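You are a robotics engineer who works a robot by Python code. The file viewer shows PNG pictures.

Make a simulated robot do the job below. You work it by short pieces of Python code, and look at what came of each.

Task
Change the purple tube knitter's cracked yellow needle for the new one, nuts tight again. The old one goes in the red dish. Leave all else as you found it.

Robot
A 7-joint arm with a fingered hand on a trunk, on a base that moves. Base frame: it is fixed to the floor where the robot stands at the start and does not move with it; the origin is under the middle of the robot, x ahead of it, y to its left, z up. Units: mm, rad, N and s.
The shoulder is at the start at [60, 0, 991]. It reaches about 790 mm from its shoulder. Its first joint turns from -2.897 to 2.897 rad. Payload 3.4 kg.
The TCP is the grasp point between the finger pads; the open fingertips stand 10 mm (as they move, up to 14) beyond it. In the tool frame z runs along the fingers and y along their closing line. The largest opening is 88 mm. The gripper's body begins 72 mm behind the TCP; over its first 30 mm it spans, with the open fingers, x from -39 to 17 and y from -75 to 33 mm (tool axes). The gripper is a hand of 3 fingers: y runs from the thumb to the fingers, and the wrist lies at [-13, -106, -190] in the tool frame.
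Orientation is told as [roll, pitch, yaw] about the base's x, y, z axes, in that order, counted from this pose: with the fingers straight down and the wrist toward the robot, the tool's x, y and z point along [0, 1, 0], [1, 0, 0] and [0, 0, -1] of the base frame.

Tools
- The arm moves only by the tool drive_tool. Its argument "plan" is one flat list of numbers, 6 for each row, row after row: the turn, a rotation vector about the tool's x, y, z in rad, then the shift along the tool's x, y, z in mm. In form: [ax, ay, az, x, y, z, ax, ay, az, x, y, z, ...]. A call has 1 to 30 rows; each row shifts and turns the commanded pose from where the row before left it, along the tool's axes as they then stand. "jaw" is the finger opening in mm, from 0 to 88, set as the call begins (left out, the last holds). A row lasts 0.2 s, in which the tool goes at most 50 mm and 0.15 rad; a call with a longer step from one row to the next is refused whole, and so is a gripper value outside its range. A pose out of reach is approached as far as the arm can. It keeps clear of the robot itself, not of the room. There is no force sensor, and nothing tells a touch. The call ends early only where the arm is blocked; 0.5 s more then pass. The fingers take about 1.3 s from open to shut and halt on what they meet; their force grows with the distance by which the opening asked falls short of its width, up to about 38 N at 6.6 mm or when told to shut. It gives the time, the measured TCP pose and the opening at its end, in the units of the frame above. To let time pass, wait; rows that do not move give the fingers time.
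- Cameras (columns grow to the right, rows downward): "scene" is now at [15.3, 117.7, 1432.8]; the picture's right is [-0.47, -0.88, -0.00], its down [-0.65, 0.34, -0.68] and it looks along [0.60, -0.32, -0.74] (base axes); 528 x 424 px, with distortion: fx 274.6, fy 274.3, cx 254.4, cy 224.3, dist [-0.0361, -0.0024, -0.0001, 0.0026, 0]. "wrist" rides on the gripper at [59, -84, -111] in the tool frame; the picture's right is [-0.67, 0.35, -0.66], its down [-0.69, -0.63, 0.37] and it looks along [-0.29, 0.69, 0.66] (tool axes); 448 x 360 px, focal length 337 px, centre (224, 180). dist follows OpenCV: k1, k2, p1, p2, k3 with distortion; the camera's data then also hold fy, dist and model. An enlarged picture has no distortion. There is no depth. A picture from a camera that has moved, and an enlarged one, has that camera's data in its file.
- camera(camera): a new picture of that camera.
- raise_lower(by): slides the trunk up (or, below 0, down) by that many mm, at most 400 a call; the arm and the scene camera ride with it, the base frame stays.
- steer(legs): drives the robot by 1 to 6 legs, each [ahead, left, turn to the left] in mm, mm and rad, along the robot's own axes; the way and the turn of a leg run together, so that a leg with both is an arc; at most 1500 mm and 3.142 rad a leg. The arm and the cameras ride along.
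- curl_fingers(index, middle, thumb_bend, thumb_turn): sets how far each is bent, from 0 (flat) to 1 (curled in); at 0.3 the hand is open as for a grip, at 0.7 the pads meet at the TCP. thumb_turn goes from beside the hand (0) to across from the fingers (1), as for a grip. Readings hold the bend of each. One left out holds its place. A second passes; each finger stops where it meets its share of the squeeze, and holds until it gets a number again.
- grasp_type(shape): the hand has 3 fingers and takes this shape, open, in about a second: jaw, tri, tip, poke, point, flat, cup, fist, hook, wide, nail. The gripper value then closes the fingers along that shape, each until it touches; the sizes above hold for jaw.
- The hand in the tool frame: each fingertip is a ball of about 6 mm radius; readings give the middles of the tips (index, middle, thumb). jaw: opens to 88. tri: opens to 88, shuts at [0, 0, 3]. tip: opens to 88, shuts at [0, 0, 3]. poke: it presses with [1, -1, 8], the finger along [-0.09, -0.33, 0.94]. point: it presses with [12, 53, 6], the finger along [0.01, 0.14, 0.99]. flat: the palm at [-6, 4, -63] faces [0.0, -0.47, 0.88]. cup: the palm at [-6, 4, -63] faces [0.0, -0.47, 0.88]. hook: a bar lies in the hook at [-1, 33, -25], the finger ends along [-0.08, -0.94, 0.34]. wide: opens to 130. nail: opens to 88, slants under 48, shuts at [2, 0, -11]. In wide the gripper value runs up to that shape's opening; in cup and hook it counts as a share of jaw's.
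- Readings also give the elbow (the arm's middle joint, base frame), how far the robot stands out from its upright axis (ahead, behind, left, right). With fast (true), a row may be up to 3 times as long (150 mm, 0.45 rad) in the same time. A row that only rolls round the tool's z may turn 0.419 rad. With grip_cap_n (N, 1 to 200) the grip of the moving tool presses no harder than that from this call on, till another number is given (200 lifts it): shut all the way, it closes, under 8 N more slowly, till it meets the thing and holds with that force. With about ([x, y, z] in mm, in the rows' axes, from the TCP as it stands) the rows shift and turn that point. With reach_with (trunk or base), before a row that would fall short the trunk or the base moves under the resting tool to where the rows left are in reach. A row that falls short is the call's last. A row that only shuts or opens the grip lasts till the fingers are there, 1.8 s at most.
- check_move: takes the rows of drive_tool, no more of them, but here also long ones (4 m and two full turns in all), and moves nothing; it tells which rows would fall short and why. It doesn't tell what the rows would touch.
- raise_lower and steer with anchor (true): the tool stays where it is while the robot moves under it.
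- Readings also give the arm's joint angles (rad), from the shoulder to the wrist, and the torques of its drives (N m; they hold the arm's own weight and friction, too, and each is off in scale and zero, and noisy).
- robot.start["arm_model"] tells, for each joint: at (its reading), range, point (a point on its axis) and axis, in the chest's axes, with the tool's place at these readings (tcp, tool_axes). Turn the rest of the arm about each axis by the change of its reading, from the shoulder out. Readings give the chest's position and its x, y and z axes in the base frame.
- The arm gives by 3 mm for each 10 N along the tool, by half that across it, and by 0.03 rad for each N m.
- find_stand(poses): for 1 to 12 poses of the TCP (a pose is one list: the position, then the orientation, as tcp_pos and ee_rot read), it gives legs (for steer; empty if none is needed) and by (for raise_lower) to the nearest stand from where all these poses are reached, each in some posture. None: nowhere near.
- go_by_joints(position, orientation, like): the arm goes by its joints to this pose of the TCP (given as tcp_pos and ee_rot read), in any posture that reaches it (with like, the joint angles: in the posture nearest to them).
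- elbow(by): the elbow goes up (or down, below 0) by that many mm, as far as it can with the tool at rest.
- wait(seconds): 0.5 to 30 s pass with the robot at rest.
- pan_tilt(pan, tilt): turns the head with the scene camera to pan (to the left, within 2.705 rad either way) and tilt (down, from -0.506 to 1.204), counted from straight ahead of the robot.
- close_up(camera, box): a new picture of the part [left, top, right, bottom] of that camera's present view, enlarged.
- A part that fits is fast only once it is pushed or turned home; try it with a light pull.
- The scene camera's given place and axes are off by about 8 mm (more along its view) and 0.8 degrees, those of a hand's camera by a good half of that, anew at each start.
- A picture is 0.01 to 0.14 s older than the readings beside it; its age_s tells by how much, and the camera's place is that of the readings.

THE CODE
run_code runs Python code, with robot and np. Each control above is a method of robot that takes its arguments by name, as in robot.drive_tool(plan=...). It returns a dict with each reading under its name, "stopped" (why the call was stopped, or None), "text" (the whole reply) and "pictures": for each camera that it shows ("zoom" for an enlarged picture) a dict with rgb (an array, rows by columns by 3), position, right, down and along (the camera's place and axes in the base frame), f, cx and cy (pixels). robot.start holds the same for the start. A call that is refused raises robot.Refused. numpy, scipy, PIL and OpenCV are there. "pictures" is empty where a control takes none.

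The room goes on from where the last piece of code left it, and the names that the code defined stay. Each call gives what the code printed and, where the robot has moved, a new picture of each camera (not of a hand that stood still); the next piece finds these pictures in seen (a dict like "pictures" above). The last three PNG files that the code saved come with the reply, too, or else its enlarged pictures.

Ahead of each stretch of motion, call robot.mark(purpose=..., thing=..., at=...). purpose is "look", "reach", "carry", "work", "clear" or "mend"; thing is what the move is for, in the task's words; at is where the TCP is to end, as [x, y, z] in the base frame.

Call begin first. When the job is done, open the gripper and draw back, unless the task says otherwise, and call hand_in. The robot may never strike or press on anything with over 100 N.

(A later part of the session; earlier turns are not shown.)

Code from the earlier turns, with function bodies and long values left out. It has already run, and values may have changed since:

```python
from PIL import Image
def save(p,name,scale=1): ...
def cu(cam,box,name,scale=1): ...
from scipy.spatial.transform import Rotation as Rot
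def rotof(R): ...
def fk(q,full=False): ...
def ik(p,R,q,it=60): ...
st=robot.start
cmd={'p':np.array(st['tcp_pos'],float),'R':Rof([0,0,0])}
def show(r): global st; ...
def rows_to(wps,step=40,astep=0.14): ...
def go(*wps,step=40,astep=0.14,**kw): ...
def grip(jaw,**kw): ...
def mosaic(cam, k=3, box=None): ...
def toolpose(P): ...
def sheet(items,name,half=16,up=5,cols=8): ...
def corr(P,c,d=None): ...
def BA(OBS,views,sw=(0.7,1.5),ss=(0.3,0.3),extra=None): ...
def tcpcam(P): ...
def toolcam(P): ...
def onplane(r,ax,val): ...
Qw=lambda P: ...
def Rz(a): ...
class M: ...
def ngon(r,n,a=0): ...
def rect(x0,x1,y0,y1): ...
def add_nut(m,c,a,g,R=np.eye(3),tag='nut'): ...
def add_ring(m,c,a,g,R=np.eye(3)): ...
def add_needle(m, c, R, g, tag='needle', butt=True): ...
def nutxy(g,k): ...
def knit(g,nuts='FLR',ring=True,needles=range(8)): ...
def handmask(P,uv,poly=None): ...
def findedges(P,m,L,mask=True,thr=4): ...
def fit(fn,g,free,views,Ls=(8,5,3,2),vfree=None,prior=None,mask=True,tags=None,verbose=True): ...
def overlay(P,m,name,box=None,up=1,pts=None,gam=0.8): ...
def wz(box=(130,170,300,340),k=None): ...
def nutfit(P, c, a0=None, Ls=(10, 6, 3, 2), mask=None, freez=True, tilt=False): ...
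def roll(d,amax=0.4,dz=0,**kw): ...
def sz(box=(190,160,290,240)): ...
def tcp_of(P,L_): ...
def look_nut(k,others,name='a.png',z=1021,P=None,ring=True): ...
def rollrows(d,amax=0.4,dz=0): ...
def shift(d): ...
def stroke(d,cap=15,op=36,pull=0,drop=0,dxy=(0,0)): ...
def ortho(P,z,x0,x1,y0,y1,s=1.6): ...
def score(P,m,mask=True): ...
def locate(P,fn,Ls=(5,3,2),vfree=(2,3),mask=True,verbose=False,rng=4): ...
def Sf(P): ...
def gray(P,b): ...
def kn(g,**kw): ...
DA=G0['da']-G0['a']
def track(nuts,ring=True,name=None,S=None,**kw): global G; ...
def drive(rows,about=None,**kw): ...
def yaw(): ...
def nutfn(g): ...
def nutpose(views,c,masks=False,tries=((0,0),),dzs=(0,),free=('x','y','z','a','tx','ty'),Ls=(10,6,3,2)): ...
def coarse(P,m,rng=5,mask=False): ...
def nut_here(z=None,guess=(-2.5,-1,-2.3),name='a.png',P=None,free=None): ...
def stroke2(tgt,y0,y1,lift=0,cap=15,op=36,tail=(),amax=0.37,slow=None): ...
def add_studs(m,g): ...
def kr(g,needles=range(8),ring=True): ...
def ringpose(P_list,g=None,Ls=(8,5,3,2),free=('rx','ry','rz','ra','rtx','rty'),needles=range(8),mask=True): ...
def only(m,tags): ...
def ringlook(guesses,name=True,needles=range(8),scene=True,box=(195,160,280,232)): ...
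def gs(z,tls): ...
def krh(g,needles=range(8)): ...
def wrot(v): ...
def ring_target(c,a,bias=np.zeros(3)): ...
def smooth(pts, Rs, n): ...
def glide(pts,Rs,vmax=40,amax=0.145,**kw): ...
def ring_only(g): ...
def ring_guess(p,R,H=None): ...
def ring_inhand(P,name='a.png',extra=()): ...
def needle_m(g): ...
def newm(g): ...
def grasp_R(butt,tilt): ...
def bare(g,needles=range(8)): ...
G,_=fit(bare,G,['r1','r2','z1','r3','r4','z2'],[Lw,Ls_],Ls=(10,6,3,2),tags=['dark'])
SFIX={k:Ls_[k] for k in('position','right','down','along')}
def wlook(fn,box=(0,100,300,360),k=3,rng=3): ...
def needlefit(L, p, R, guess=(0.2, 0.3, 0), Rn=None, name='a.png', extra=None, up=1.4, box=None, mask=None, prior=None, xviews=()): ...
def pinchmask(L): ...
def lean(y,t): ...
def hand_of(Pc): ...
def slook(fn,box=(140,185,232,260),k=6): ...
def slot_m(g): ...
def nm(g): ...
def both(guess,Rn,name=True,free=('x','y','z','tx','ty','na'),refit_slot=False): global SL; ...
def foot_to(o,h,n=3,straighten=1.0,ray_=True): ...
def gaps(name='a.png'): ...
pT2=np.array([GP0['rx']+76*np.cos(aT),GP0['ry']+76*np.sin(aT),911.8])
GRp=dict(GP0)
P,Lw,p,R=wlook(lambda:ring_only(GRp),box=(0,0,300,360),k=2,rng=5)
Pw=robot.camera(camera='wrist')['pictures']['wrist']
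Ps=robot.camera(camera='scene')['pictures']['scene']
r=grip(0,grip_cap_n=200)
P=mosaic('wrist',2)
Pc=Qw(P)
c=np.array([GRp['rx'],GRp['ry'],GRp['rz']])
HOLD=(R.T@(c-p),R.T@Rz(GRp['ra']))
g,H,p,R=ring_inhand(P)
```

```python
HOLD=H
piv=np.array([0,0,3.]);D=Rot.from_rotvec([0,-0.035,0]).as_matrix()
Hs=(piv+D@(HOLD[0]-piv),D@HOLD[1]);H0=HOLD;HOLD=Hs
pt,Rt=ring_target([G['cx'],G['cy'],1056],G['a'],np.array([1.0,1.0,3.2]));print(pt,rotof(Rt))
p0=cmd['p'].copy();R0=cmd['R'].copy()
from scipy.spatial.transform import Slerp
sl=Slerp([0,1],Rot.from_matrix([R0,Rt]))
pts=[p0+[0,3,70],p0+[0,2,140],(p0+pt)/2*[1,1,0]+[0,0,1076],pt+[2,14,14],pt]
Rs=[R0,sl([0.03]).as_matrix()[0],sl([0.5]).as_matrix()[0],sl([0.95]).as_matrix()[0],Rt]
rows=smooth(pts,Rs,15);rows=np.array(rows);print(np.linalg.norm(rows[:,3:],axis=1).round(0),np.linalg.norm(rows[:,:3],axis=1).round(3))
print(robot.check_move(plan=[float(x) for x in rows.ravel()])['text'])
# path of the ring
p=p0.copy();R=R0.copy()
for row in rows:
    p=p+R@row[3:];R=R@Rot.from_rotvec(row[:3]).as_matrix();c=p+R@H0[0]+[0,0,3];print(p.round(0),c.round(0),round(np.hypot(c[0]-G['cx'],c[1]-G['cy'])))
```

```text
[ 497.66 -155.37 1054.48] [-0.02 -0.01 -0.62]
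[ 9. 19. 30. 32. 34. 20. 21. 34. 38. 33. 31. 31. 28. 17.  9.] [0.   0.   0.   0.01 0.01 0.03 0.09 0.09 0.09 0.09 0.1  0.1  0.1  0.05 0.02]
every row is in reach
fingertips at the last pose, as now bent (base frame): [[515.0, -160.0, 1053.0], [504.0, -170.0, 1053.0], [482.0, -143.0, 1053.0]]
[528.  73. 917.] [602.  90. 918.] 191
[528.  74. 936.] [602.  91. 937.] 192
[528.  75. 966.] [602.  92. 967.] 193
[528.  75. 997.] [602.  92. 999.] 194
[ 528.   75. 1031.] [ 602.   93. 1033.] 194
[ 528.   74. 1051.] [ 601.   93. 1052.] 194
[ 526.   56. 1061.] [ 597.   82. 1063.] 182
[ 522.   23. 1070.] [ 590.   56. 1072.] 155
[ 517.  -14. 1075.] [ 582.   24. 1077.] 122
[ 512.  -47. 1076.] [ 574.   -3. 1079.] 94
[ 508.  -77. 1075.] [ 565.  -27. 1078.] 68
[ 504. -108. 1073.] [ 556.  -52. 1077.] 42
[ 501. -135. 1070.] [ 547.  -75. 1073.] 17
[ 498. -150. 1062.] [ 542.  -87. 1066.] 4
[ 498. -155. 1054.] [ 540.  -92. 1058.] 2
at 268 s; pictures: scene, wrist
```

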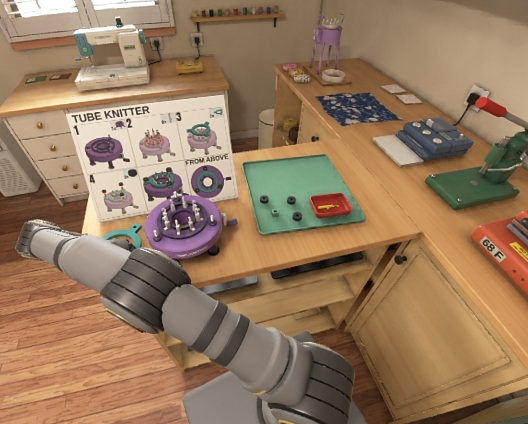

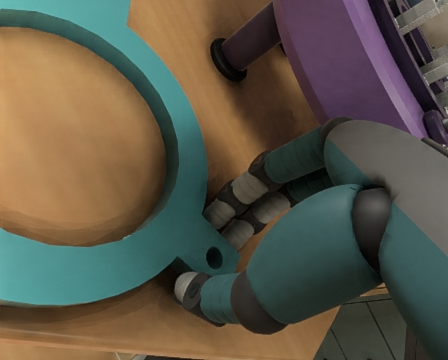

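```python
r=drive(list(rows))
GR=dict(G);BOX=(125,170,245,270)
p,R=cmd['p']+[1,1,3.2],cmd['R']
gs=[]
for ty in (0,-0.04,-0.08):
    for tz in (0,0.05,-0.05):
        D=Rot.from_rotvec([0,ty,tz]).as_matrix();gs.append(ring_guess(p,R,(piv+D@(H0[0]-piv),D@H0[1])))
g,p,R=ringlook(gs,box=BOX)
```

```text
t 271.3 stop None tcp [498.1, -153.5, 1057.6] rot [-0.019, -0.013, -0.617] gap 11.6 | cmd [ 497.7 -155.4 1054.5] [-0.016, -0.006, -0.615] chest z 1060.4
 tcp [ 497.72 -153.78 1057.99] -cmd [0.05 1.59 3.51] 
 ring {'rx': 539.261, 'ry': -91.217, 'rz': 1049.33, 'ra': -0.084, 'rtx': -0.083, 'rty': 0.047} score 139 vs knitter -1.81 0.07 0.0208
 centre in tool [75.2  -2.28  7.42] normal in tool [0.079, 0.007, -0.997]
  hole F bottom z 1036.3 off stud [-2.2   0.73]
  hole L bottom z 1035.1 off stud [-3.86 -1.62]
  hole R bottom z 1046.8 off stud [-0.78 -1.4 ]
at 271 s; pictures: scene, wrist, a.png, b.png
```

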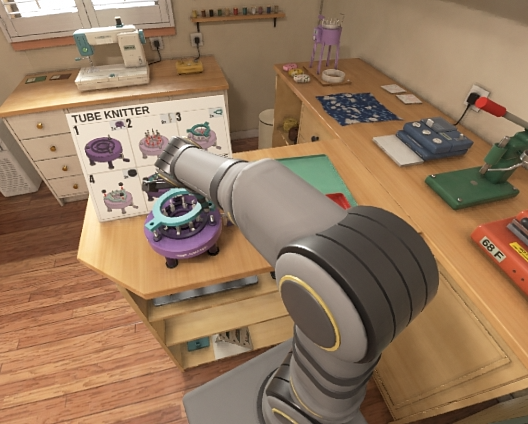

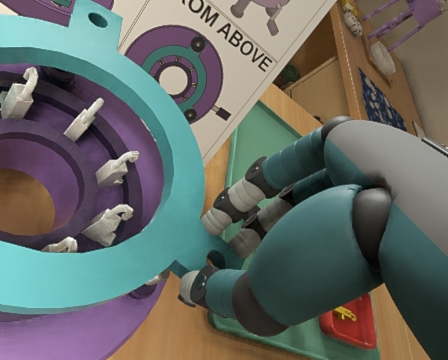

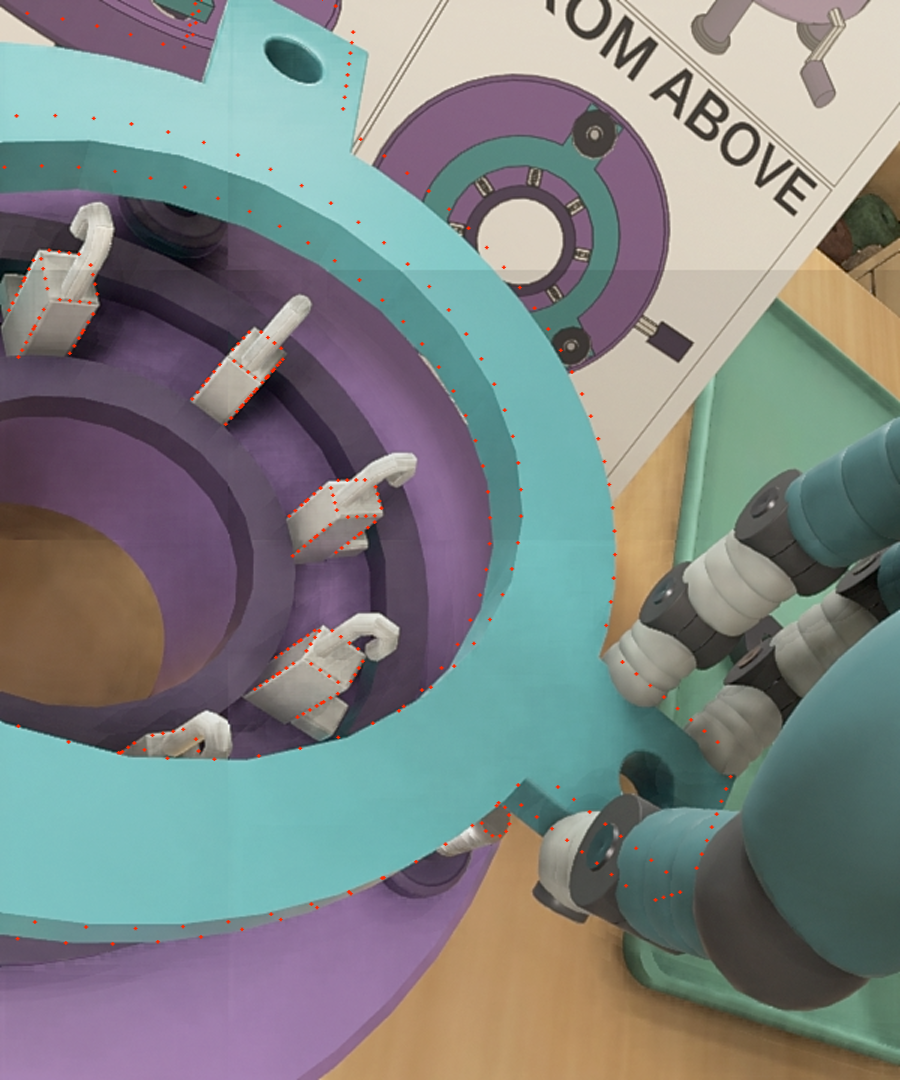

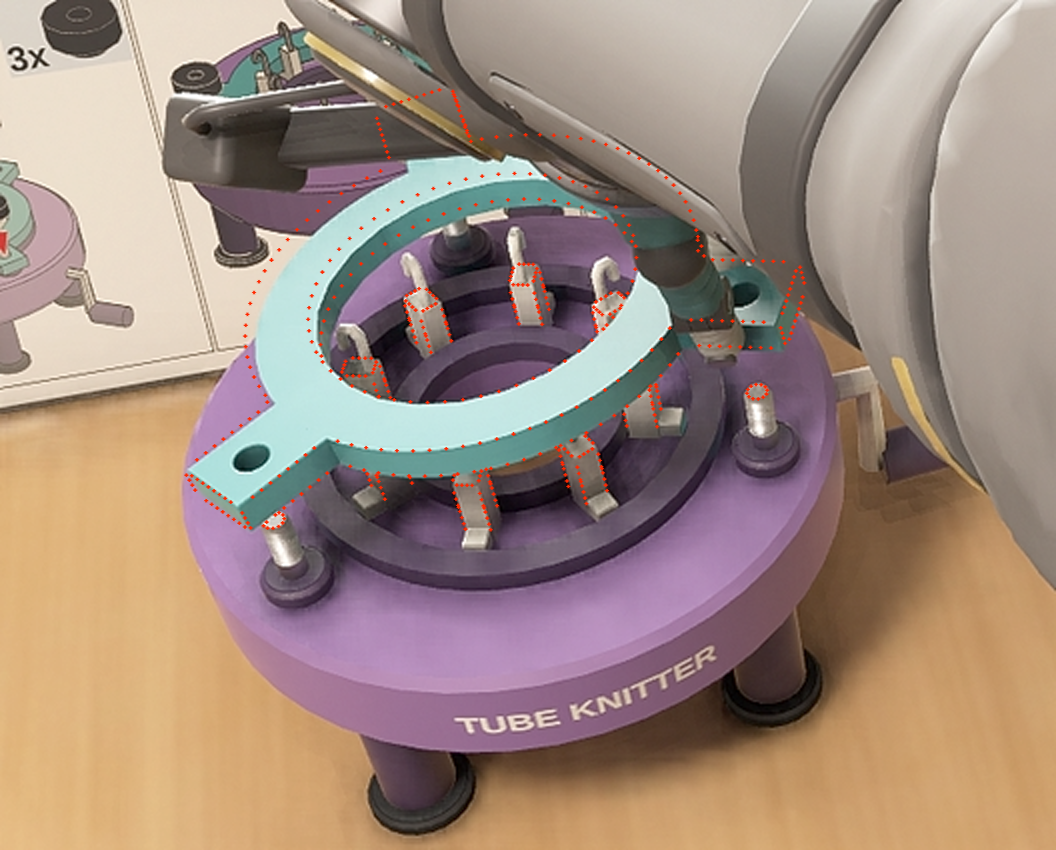

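```python
print(st['fingertips'],st['bend'])
P=mosaic('wrist',2,(0,0,300,360));Lw=locate(P,lambda:only(kr(GR),['needle','stud']),rng=2);p,R=tcp_of(P,Lw)
S=Sf(sz(BOX));vs=[Lw,S];res=[]
for tx in (0,-0.1,0.1):
  for ty in (-0.1,-0.17,-0.25):
    for tz in (0,0.06,-0.06):
        D=Rot.from_rotvec([tx,ty,tz]).as_matrix();g=ring_guess(p,R,(piv+D@(H0[0]-piv),D@H0[1]))
        g,_=fit(ring_only,g,['rx','ry','rz','ra','rtx','rty'],vs,Ls=(20,12,8,5,3,2),verbose=False);sc=[score(v,ring_only(g)) for v in vs]
        res.append((sum(sc),sc,g))
res.sort(key=lambda x:-x[0])
for s_,sc,g in res[:5]: print(np.round(sc),{k:round(float(g[k]),3) for k in('rx','ry','rz','ra','rtx','rty')})
g=res[0][2];overlay(Lw,kr(g),'a.png',up=1.5);overlay(S,kr(g),'b.png',up=2)
Z_=wz((160,195,280,315));save(Z_,'c.png',2)
```

```text
[[5.5, 11.0, 3.1], [-12.9, 11.6, 1.6], [-0.6, -17.7, 2.4]] [0.65, 0.66, 0.6, 1.0]
[110. 195.] {'rx': 539.618, 'ry': -92.358, 'rz': 1046.836, 'ra': -0.126, 'rtx': -0.107, 'rty': 0.083}
[110. 195.] {'rx': 539.617, 'ry': -92.356, 'rz': 1046.838, 'ra': -0.126, 'rtx': -0.107, 'rty': 0.083}
[110. 195.] {'rx': 539.617, 'ry': -92.356, 'rz': 1046.838, 'ra': -0.126, 'rtx': -0.107, 'rty': 0.083}
[110. 195.] {'rx': 539.617, 'ry': -92.356, 'rz': 1046.838, 'ra': -0.126, 'rtx': -0.107, 'rty': 0.083}
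[110. 195.] {'rx': 539.617, 'ry': -92.356, 'rz': 1046.838, 'ra': -0.126, 'rtx': -0.107, 'rty': 0.083}
at 271 s; pictures: a.png, b.png, c.png
```

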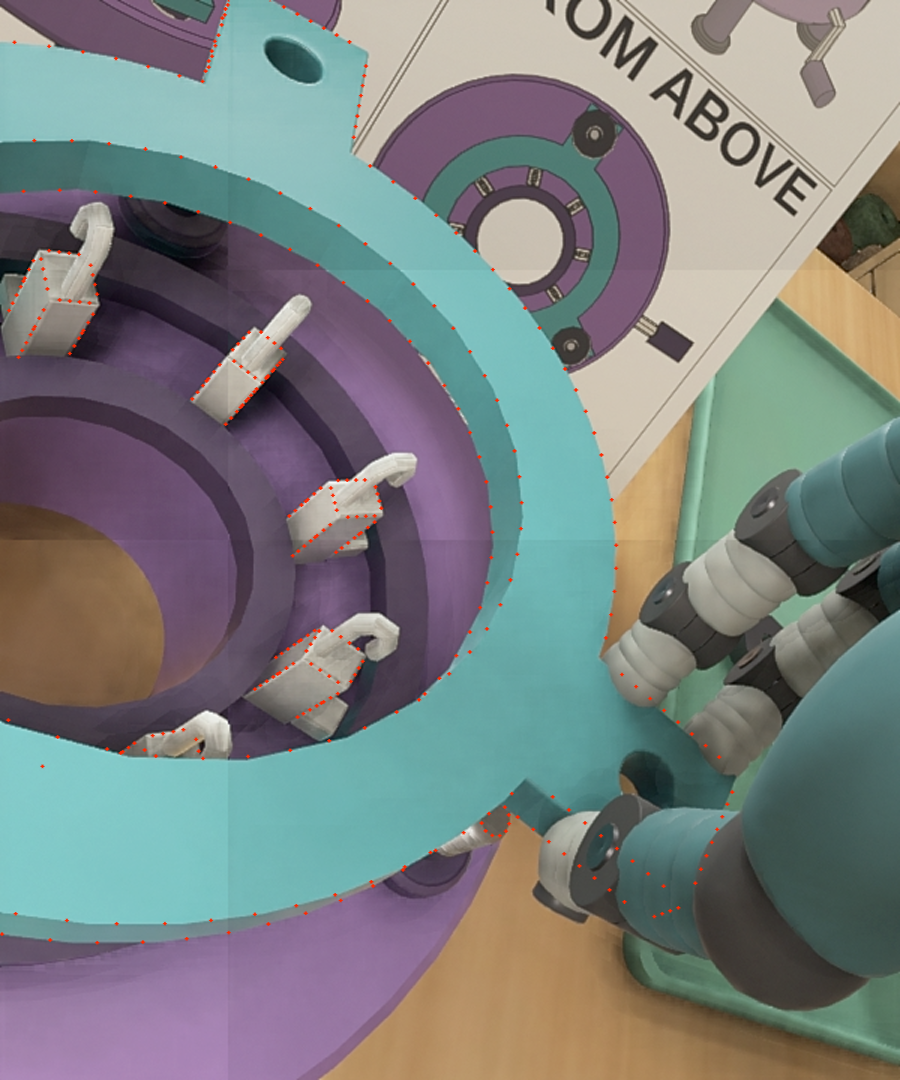

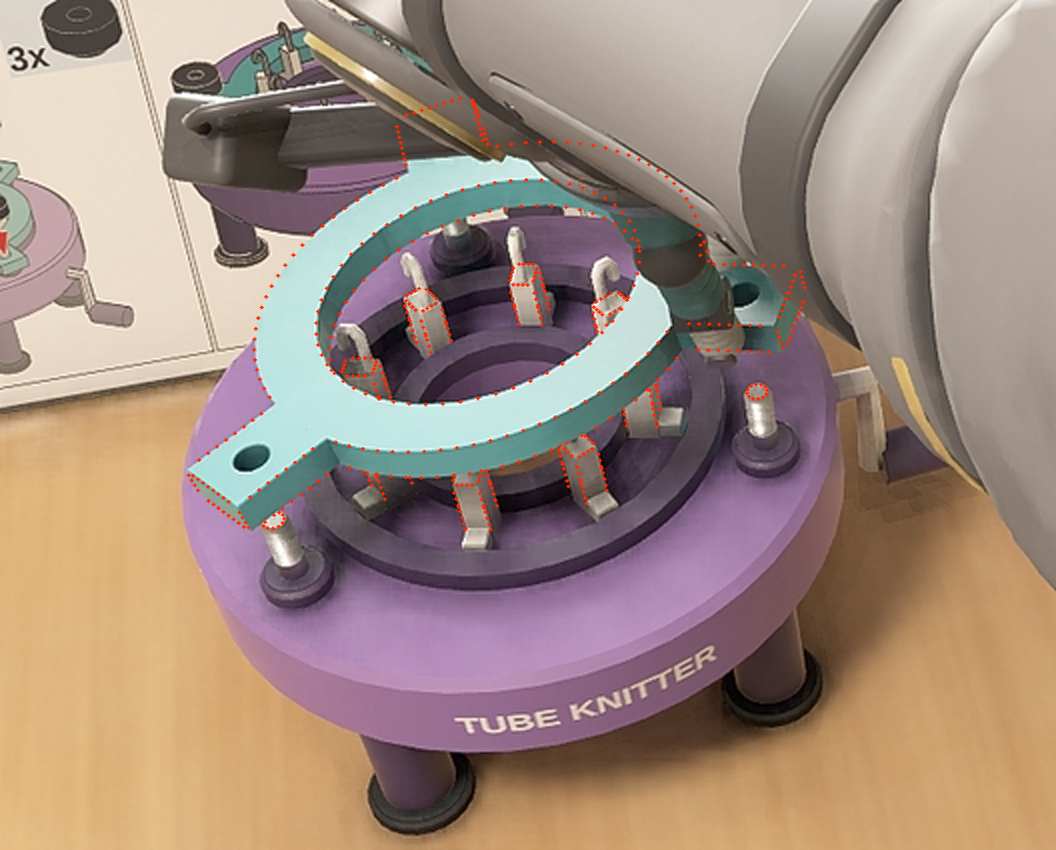

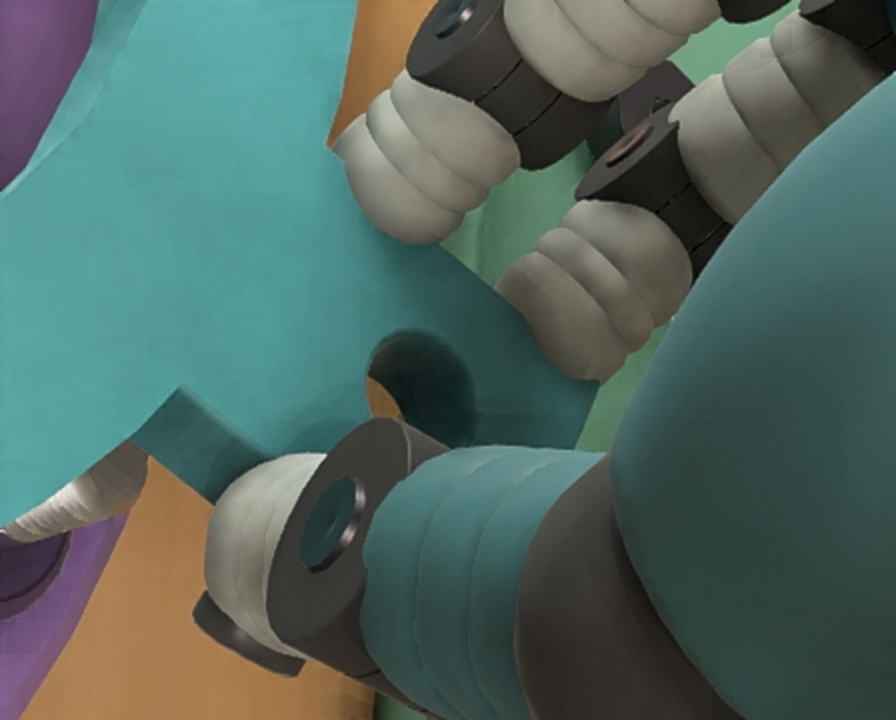

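```python
def ringinfo(g,p,R):
    Rr=Rot.from_rotvec([g['rtx'],g['rty'],0]).as_matrix()@Rz(g['ra']);c=np.array([g['rx'],g['ry'],g['rz']])
    print('centre in tool',R.T@(c-p),'normal in tool',(R.T@Rr[:,2]).round(3).tolist(),'bottom centre off',(c-10*Rr[:,2])[:2]-[G['cx'],G['cy']],'yaw off',round(g['ra']-G['a'],4))
    for i,k in enumerate('FLR'): h=c+Rr@Rz(i*2*np.pi/3)@[G['Rn'],0,-10];print('  hole',k,'bottom z',round(h[2],1),'off stud',(h[:2]-nutxy(G,k)).round(2))
    for i in range(8):
        a=G['a']+DA+i*np.pi/4;out=[]
        for r_,z_ in ((42,1030.3),(44.8,1027)):
            q=Rr.T@(np.array([G['cx']+r_*np.cos(a),G['cy']+r_*np.sin(a),z_])-c);out.append((round(np.hypot(q[0],q[1])-G['Ri'],1),round(q[2]+10,1)))
        print('  hook',i,round(a,2),'(r-Ri, z above ring bottom) top',out[0],'outer',out[1])
    Rt_=Rr@Rz(4*np.pi/3)
    for n,t in zip(('index','middle','thumb'),st['fingertips']): print('  ',n,'in tab frame (radial, across, up)',Rt_.T@(p+R@(np.array(t)+[0,0,2])-c))
    return c,Rr
c,Rr=ringinfo(g,p,R);print(p,p-cmd['p'],rotof(R))
S2=Sf(sz((150,185,200,225)));overlay(S2,None,'a.png',up=2)
S3=Sf(sz((190,185,230,217)));overlay(S3,None,'b.png',up=2)
```

```text
centre in tool [74.46 -1.39 10.08] normal in tool [0.118, 0.021, -0.993] bottom centre off [-2.28 -2.14] yaw off -0.021
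  hole F bottom z 1031.6 off stud [-2.69 -4.06]
  hole L bottom z 1031.7 off stud [-0.98 -1.76]
  hole R bottom z 1047.5 off stud [-3.17 -0.59]
  hook 0 0.29 (r-Ri, z above ring bottom) top (np.float64(-0.7), np.float64(-1.6)) outer (np.float64(2.5), np.float64(-4.5))
  hook 1 1.07 (r-Ri, z above ring bottom) top (np.float64(-0.5), np.float64(-0.6)) outer (np.float64(2.7), np.float64(-3.5))
  hook 2 1.86 (r-Ri, z above ring bottom) top (np.float64(-2.0), np.float64(-2.8)) outer (np.float64(1.0), np.float64(-5.9))
  hook 3 2.64 (r-Ri, z above ring bottom) top (np.float64(-4.9), np.float64(-7.0)) outer (np.float64(-2.1), np.float64(-10.4))
  hook 4 3.43 (r-Ri, z above ring bottom) top (np.float64(-7.6), np.float64(-10.7)) outer (np.float64(-5.2), np.float64(-14.3))
  hook 5 4.21 (r-Ri, z above ring bottom) top (np.float64(-8.1), np.float64(-11.7)) outer (np.float64(-5.8), np.float64(-15.4))
  hook 6 5.0 (r-Ri, z above ring bottom) top (np.float64(-5.8), np.float64(-9.5)) outer (np.float64(-3.2), np.float64(-13.0))
  hook 7 5.79 (r-Ri, z above ring bottom) top (np.float64(-2.7), np.float64(-5.3)) outer (np.float64(0.2), np.float64(-8.5))
   index in tab frame (radial, across, up) [68.64 14.63 -2.93]
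   middle in tab frame (radial, across, up) [87.06 15.82 -3.6 ]
   thumb in tab frame (radial, across, up) [ 75.68 -13.86  -3.55]
[ 497.72 -153.71 1058.18] [0.06 1.66 3.7 ] [-0.02 -0.02 -0.62]
at 271 s; pictures: a.png, b.png
```

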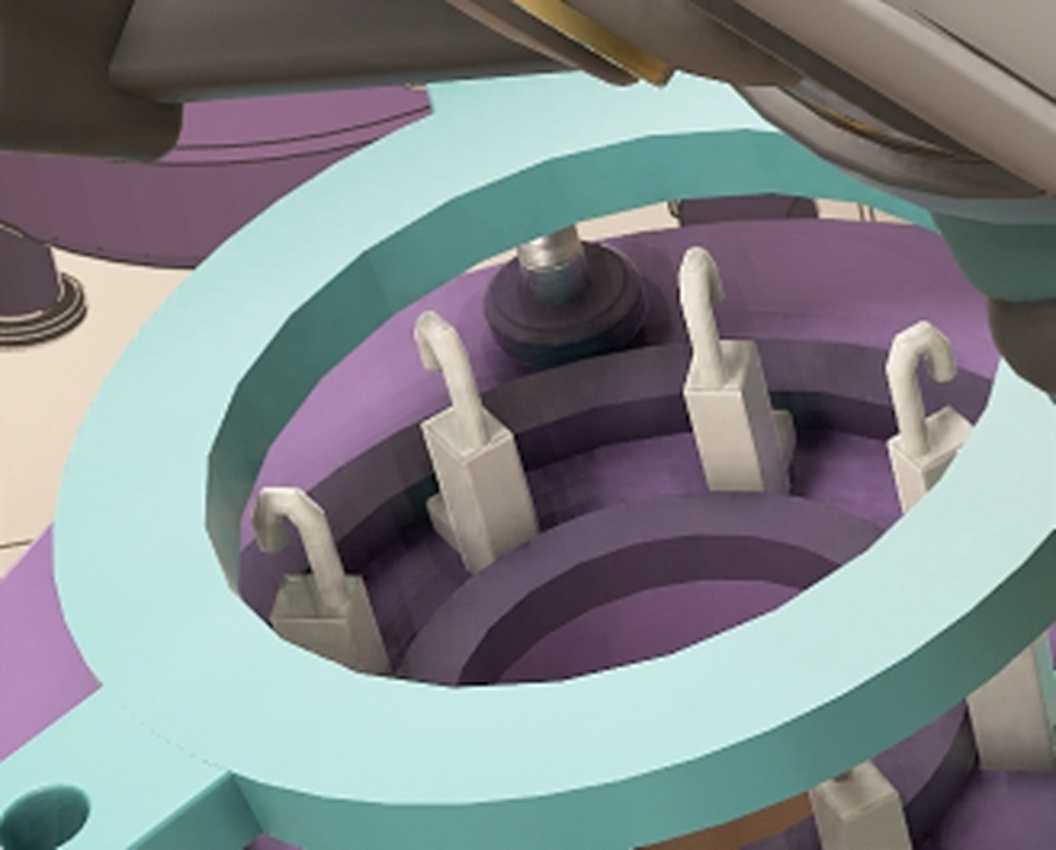

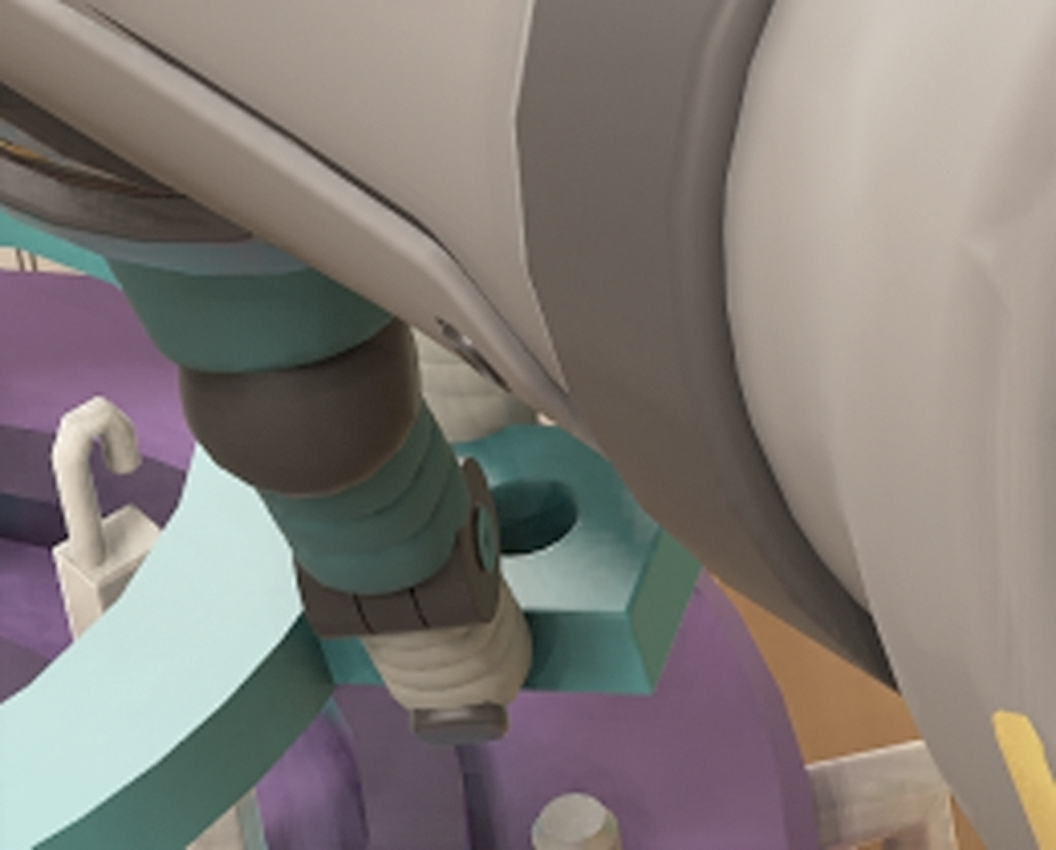

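```python
def balls(P,p,R,tips,dz=2):
    m=M()
    for t in tips:
        q=p+R@(np.array(t)+[0,0,dz]);d=q-P['position'];d/=np.linalg.norm(d);u=np.cross(d,[0,0,1]);u/=np.linalg.norm(u);v=np.cross(d,u)
        m.circle(6,0,np.c_[u,v,d],q,n=24)
    return m
Zw=wz((160,195,280,315));Zw.update({k:Lw[k] for k in SFIX})
m=balls(Zw,p,R,st['fingertips']);m.E+=ring_only(g).E
overlay(Zw,m,'a.png',up=2)
p_,R_=hand_of(Pc);m=balls(Pc,p_,R_,[[4.5, 17.3, 3.9], [-9.3, 14.7, 4.3], [-0.4, -20.0, 2.7]])
overlay(Pc,m,'b.png',box=(320,370,560,630),up=3.5)
m=balls(S3,p,R,st['fingertips']);m.E+=ring_only(g).E;overlay(S3,m,'c.png',up=2)
```

```text
at 271 s; pictures: a.png, b.png, c.png
```

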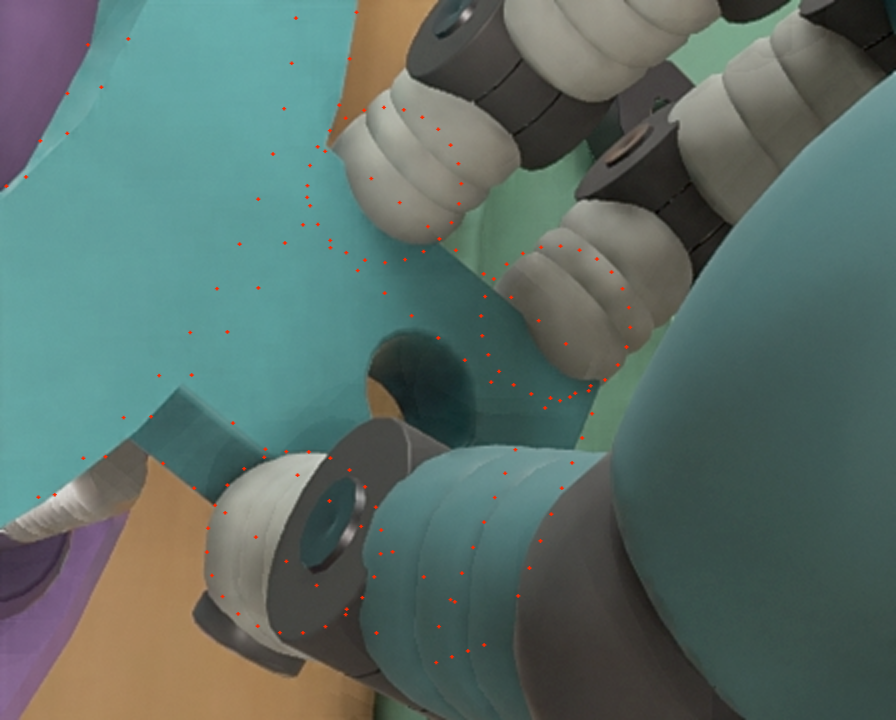

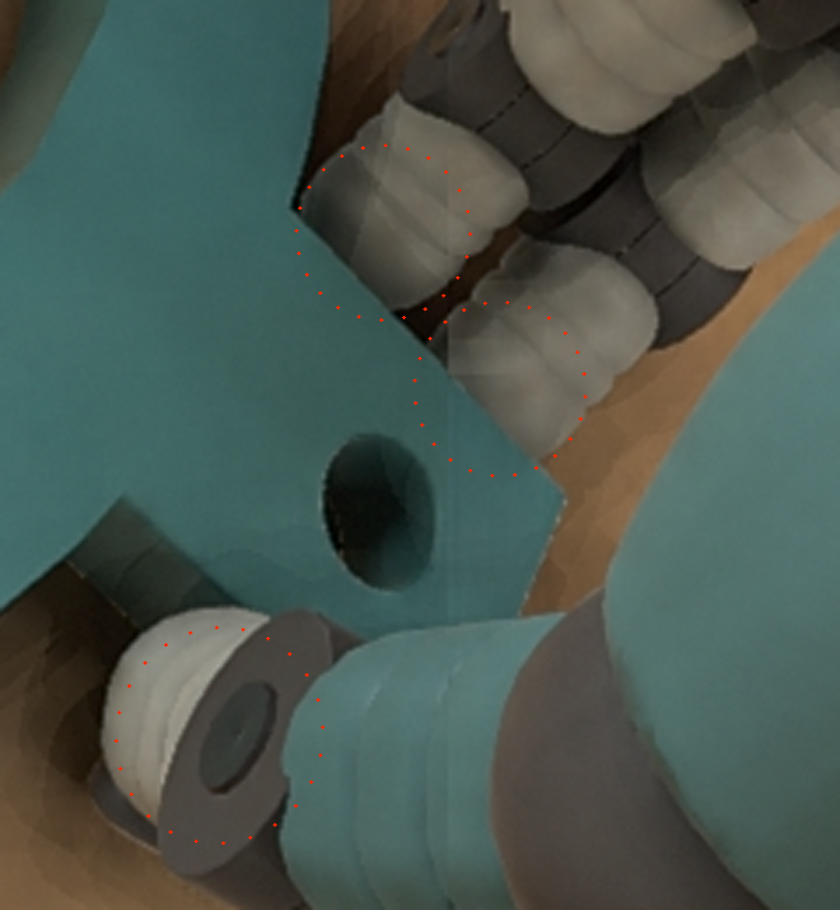

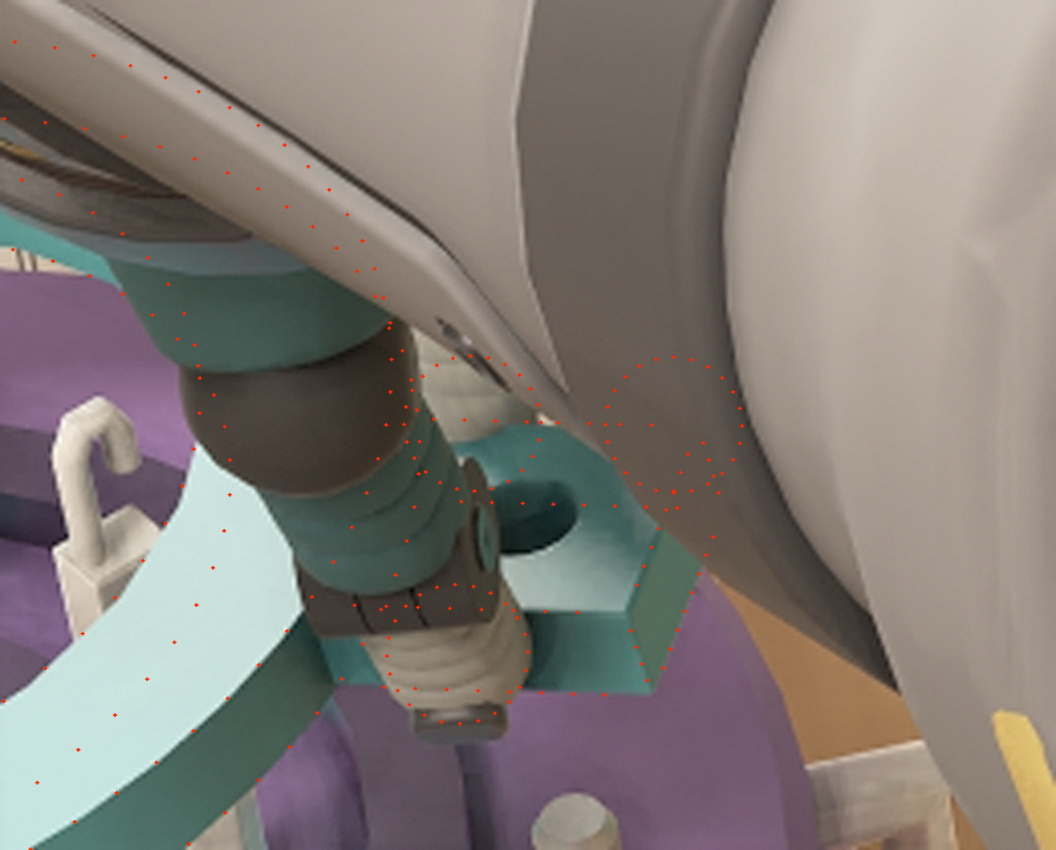

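```python
def ring_to(c,Rr,p,R,tc,ta,tilt=0):
    # commanded pose that puts the held ring at centre tc (top), yaw ta, far side raised by tilt
    Rt_=Rz(ta);ax=Rz(ta+4*np.pi/3)@[0,1,0];Rt_=Rot.from_rotvec(ax*tilt).as_matrix()@Rt_
    D=Rt_@Rr.T;pt=np.array(tc)+D@(p-c);return cmd['p']+(pt-p),D@cmd['R']
far=-(Rz(G['a']+4*np.pi/3)@[1,0,0]);C0=np.array([G['cx'],G['cy'],0])
pA,RA=ring_to(c,Rr,p,R,C0-1.8*far+[0,0,1040.8],G['a'])
pB,RB=ring_to(c,Rr,p,R,C0+[0,0,1036.5],G['a'],0.01)
print(pA,rotof(RA),pB,rotof(RB))
# sign check of the tilt
ax=Rz(G['a']+4*np.pi/3)@[0,1,0];print('far side rise for +tilt',(Rot.from_rotvec(ax*0.1).as_matrix()@far)[2])
rows=np.array(smooth([pA,pB],[RA,RB],5));print(rows.round(3))
print(robot.check_move(plan=[float(x) for x in rows.ravel()])['text'])
```

```text
[ 498.86 -157.3  1038.36] [ 0.12 -0.01 -0.6 ] [ 499.91 -155.85 1033.31] [ 0.13 -0.01 -0.6 ]
far side rise for +tilt 0.09983341664682817
[[-0.    0.01 -0.   -0.47  0.35  0.29]
 [-0.    0.03 -0.01 -0.63  0.59  2.48]
 [-0.    0.05 -0.01 -0.34  0.63  7.57]
 [-0.    0.03 -0.01 -0.2   0.41  6.3 ]
 [-0.    0.01  0.    1.15 -0.03  4.72]]
every row is in reach
fingertips at the last pose, as now bent (base frame): [[512.0, -157.0, 1033.0], [502.0, -171.0, 1032.0], [485.0, -145.0, 1033.0]]
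at 271 s; pictures: scene, wrist
```

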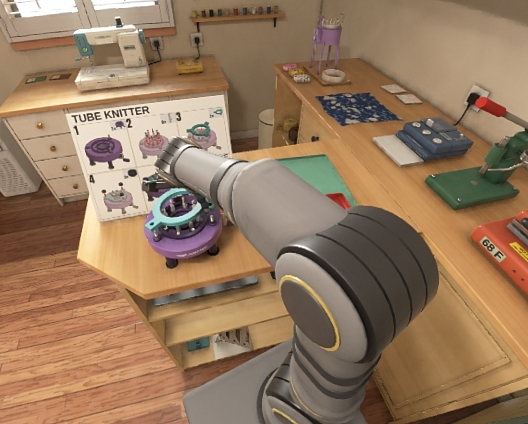

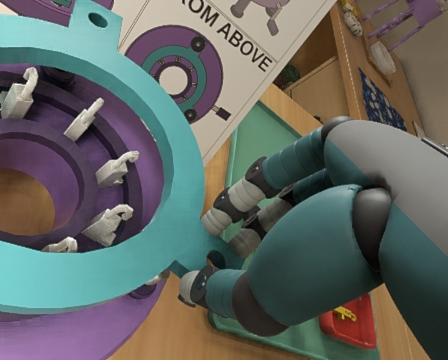

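```python
Hn=(R.T@(c-p),R.T@Rr);bias=p-cmd['p']
r=drive(list(rows));print(r['fingertips'])
def ringfit(Hn,bias,tys=(0,-0.06,0.06,-0.12),name=True):
    P=mosaic('wrist',2,(0,0,300,360));Lw=locate(P,lambda:only(kr(ring_guess(cmd['p']+bias,cmd['R'],Hn)),['needle','stud']),rng=2);p,R=tcp_of(P,Lw)
    S=Sf(sz(BOX));vs=[Lw,S];res=[]
    for ty in tys:
        for tz in (0,0.05,-0.05):
            D=Rot.from_rotvec([0,ty,tz]).as_matrix();g=ring_guess(p,R,(piv+D@(Hn[0]-piv),D@Hn[1]))
            g,_=fit(ring_only,g,['rx','ry','rz','ra','rtx','rty'],vs,Ls=(14,8,5,3,2),verbose=False);sc=[score(v,ring_only(g)) for v in vs];res.append((sum(sc),sc,g))
    res.sort(key=lambda x:-x[0]);g=res[0][2]
    print(np.round(res[0][1]),{k:round(float(g[k]),3) for k in('rx','ry','rz','ra','rtx','rty')},'tcp',p,'-cmd',p-cmd['p'])
    if name: overlay(Lw,kr(g),'a.png',up=1.5);overlay(S,kr(g),'b.png',up=2)
    c,Rr=ringinfo(g,p,R);return g,c,Rr,p,R
g,c,Rr,p,R=ringfit(Hn,bias)
```

```text
t 272.8 stop None tcp [499.6, -153.8, 1036.1] rot [0.13, -0.015, -0.6] gap 11.4 | cmd [ 499.9 -155.9 1033.3] [0.129, -0.012, -0.596] chest z 1060.4
[[5.5, 11.0, 3.1], [-12.5, 10.9, 2.0], [-2.3, -18.4, 1.8]]
[116. 227.] {'rx': 538.331, 'ry': -90.013, 'rz': 1039.456, 'ra': -0.066, 'rtx': 0.045, 'rty': -0.044} tcp [ 499.88 -154.13 1036.9 ] -cmd [-0.02  1.72  3.59]
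centre in tool [74.36 -4.4   6.8 ] normal in tool [0.064, 0.004, -0.998] bottom centre off [-2.3   1.72] yaw off 0.0391
  hole F bottom z 1032.7 off stud [-2.11  4.71]
  hole L bottom z 1031.1 off stud [-5.11  0.39]
  hole R bottom z 1024.6 off stud [0.32 0.08]
  hook 0 0.29 (r-Ri, z above ring bottom) top (np.float64(-2.2), np.float64(-1.5)) outer (np.float64(0.4), np.float64(-5.0))
  hook 1 1.07 (r-Ri, z above ring bottom) top (np.float64(-4.3), np.float64(-1.8)) outer (np.float64(-1.7), np.float64(-5.2))
  hook 2 1.86 (r-Ri, z above ring bottom) top (np.float64(-6.2), np.float64(-0.5)) outer (np.float64(-3.5), np.float64(-3.9))
  hook 3 2.64 (r-Ri, z above ring bottom) top (np.float64(-6.8), np.float64(1.5)) outer (np.float64(-3.9), np.float64(-1.7))
  hook 4 3.43 (r-Ri, z above ring bottom) top (np.float64(-5.7), np.float64(3.1)) outer (np.float64(-2.7), np.float64(-0.0))
  hook 5 4.21 (r-Ri, z above ring bottom) top (np.float64(-3.5), np.float64(3.4)) outer (np.float64(-0.6), np.float64(0.2))
  hook 6 5.0 (r-Ri, z above ring bottom) top (np.float64(-1.6), np.float64(2.1)) outer (np.float64(1.3), np.float64(-1.1))
  hook 7 5.79 (r-Ri, z above ring bottom) top (np.float64(-1.1), np.float64(0.1)) outer (np.float64(1.7), np.float64(-3.3))
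   index in tab frame (radial, across, up) [68.98 14.75 -2.64]
   middle in tab frame (radial, across, up) [87.01 14.48 -2.69]
   thumb in tab frame (radial, across, up) [ 76.56 -14.72  -1.96]
at 273 s; pictures: scene, wrist, a.png, b.png
```

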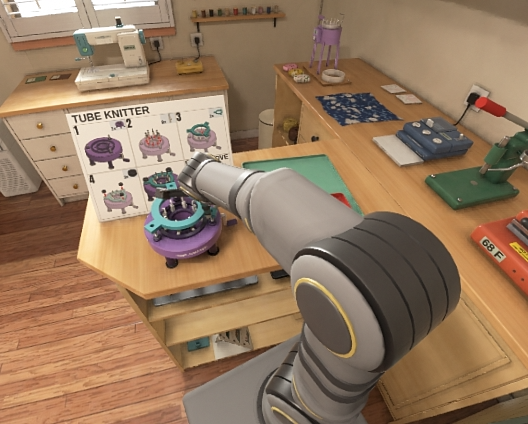

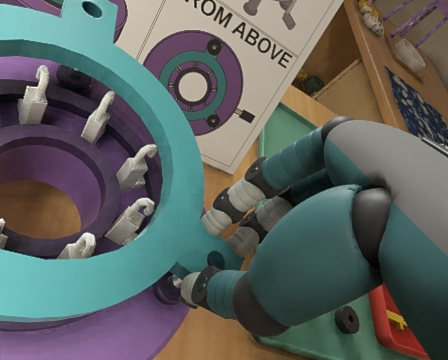

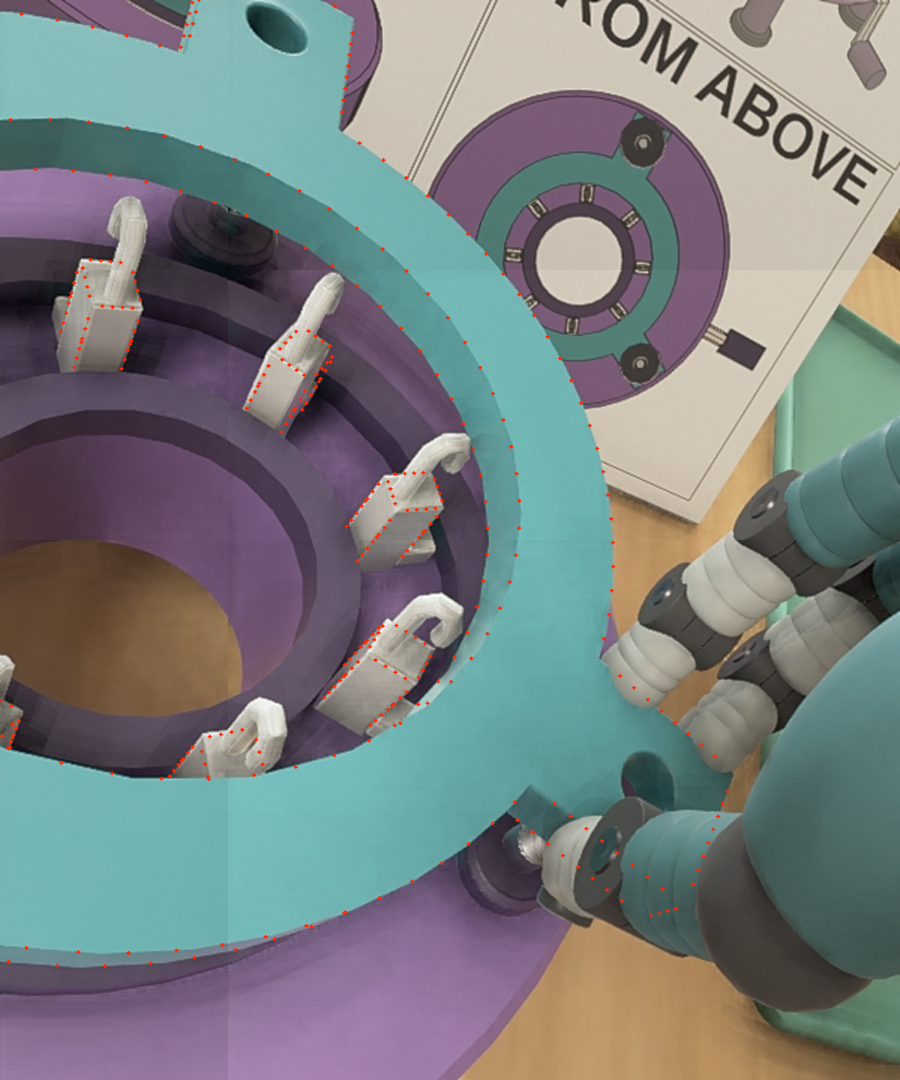

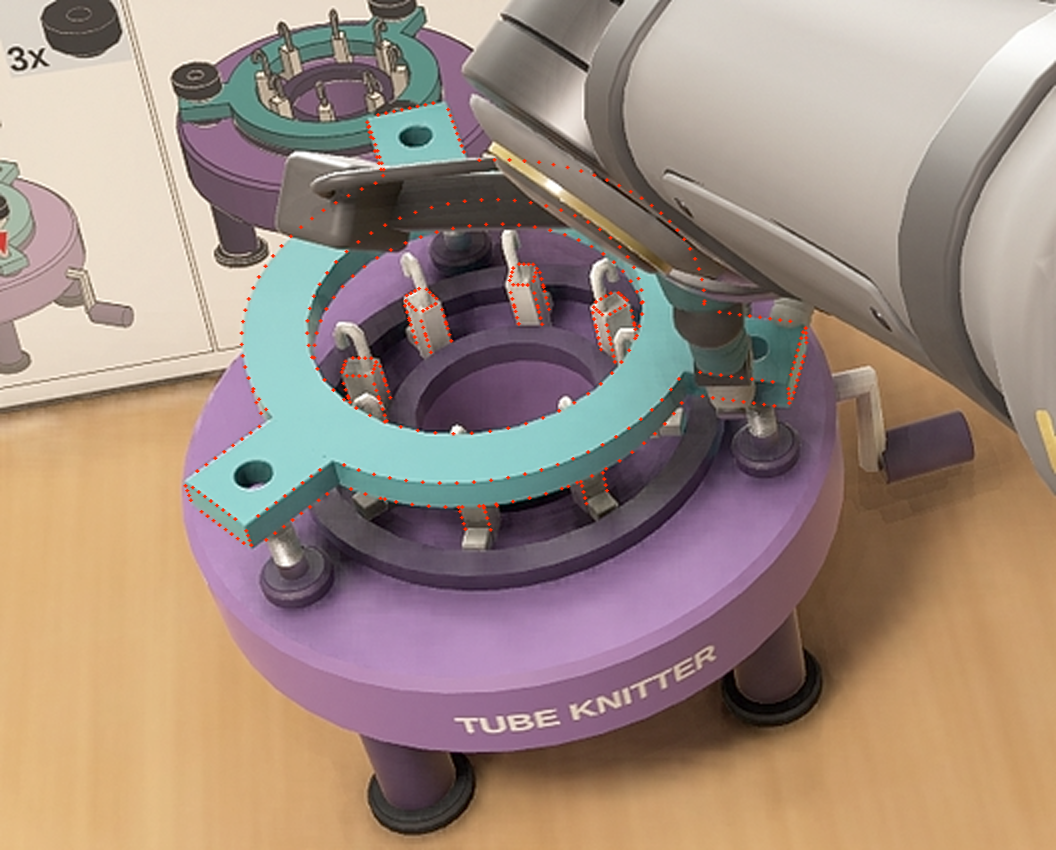

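```python
Hn=(R.T@(c-p),R.T@Rr);bias=p-cmd['p']
hR=c+Rr@Rz(4*np.pi/3)@[G['Rn'],0,-10]
D=Rz(-0.042);pA=cmd['p']+(hR+D@(p-hR)-p);RA=D@cmd['R']
pB,RB=ring_to(c,Rr,p,R,C0+[0,0,1032.5],G['a']-0.003,0.015)
print(pA,rotof(RA),pB,rotof(RB))
def rowsto(poses):
    rows=[];p=cmd['p'].copy();R=cmd['R'].copy()
    for p1,R1,n in poses:
        rv=Rot.from_matrix(R.T@R1).as_rotvec()/n;d=(np.array(p1)-p)/n
        for i in range(n): rows.append(np.r_[rv,R.T@d]);p=p+d;R=R@Rot.from_rotvec(rv).as_matrix()
    return rows
r=drive(rowsto([(pA,RA,2),(pB,RB,2)]));print(r['fingertips'])
g,c,Rr,p,R=ringfit(Hn,bias)
```

```text
[ 499.92 -156.05 1033.31] [ 0.13 -0.01 -0.64] [ 499.96 -155.48 1029.84] [ 0.08 -0.   -0.64]
t 274.1 stop None tcp [499.5, -153.7, 1032.6] rot [0.084, -0.006, -0.643] gap 11.4 | cmd [ 500.  -155.5 1029.8] [0.082, -0.001, -0.637] chest z 1060.4
[[5.5, 11.0, 3.1], [-11.0, 11.7, 3.0], [-2.8, -17.6, 2.7]]
[ 87. 217.] {'rx': 536.46, 'ry': -89.752, 'rz': 1039.528, 'ra': -0.04, 'rtx': 0.083, 'rty': -0.065} tcp [ 500.27 -154.22 1033.35] -cmd [0.31 1.25 3.51]
centre in tool [73.55 -9.76 -0.19] normal in tool [-0.023, 0.0, -1.0] bottom centre off [-3.96  2.36] yaw off 0.0646
  hole F bottom z 1034.4 off stud [-3.75  7.21]
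  hole L bottom z 1032.9 off stud [-8.63  0.01]
  hole R bottom z 1021.4 off stud [ 0.5  -0.15]
  hook 0 0.29 (r-Ri, z above ring bottom) top (np.float64(-0.8), np.float64(-3.0)) outer (np.float64(1.8), np.float64(-6.5))
  hook 1 1.07 (r-Ri, z above ring bottom) top (np.float64(-4.0), np.float64(-3.7)) outer (np.float64(-1.6), np.float64(-7.3))
  hook 2 1.86 (r-Ri, z above ring bottom) top (np.float64(-7.2), np.float64(-1.9)) outer (np.float64(-4.7), np.float64(-5.3))
  hook 3 2.64 (r-Ri, z above ring bottom) top (np.float64(-8.6), np.float64(1.4)) outer (np.float64(-5.7), np.float64(-1.8))
  hook 4 3.43 (r-Ri, z above ring bottom) top (np.float64(-7.1), np.float64(4.3)) outer (np.float64(-4.1), np.float64(1.2))
  hook 5 4.21 (r-Ri, z above ring bottom) top (np.float64(-3.8), np.float64(5.0)) outer (np.float64(-0.7), np.float64(2.0))
  hook 6 5.0 (r-Ri, z above ring bottom) top (np.float64(-0.5), np.float64(3.2)) outer (np.float64(2.4), np.float64(0.1))
  hook 7 5.79 (r-Ri, z above ring bottom) top (np.float64(0.7), np.float64(-0.1)) outer (np.float64(3.4), np.float64(-3.4))
   index in tab frame (radial, across, up) [69.59 15.25 -3.69]
   middle in tab frame (radial, across, up) [86.09 14.63 -3.21]
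   thumb in tab frame (radial, across, up) [ 75.57 -13.92  -3.11]
at 274 s; pictures: scene, wrist, a.png, b.png
```

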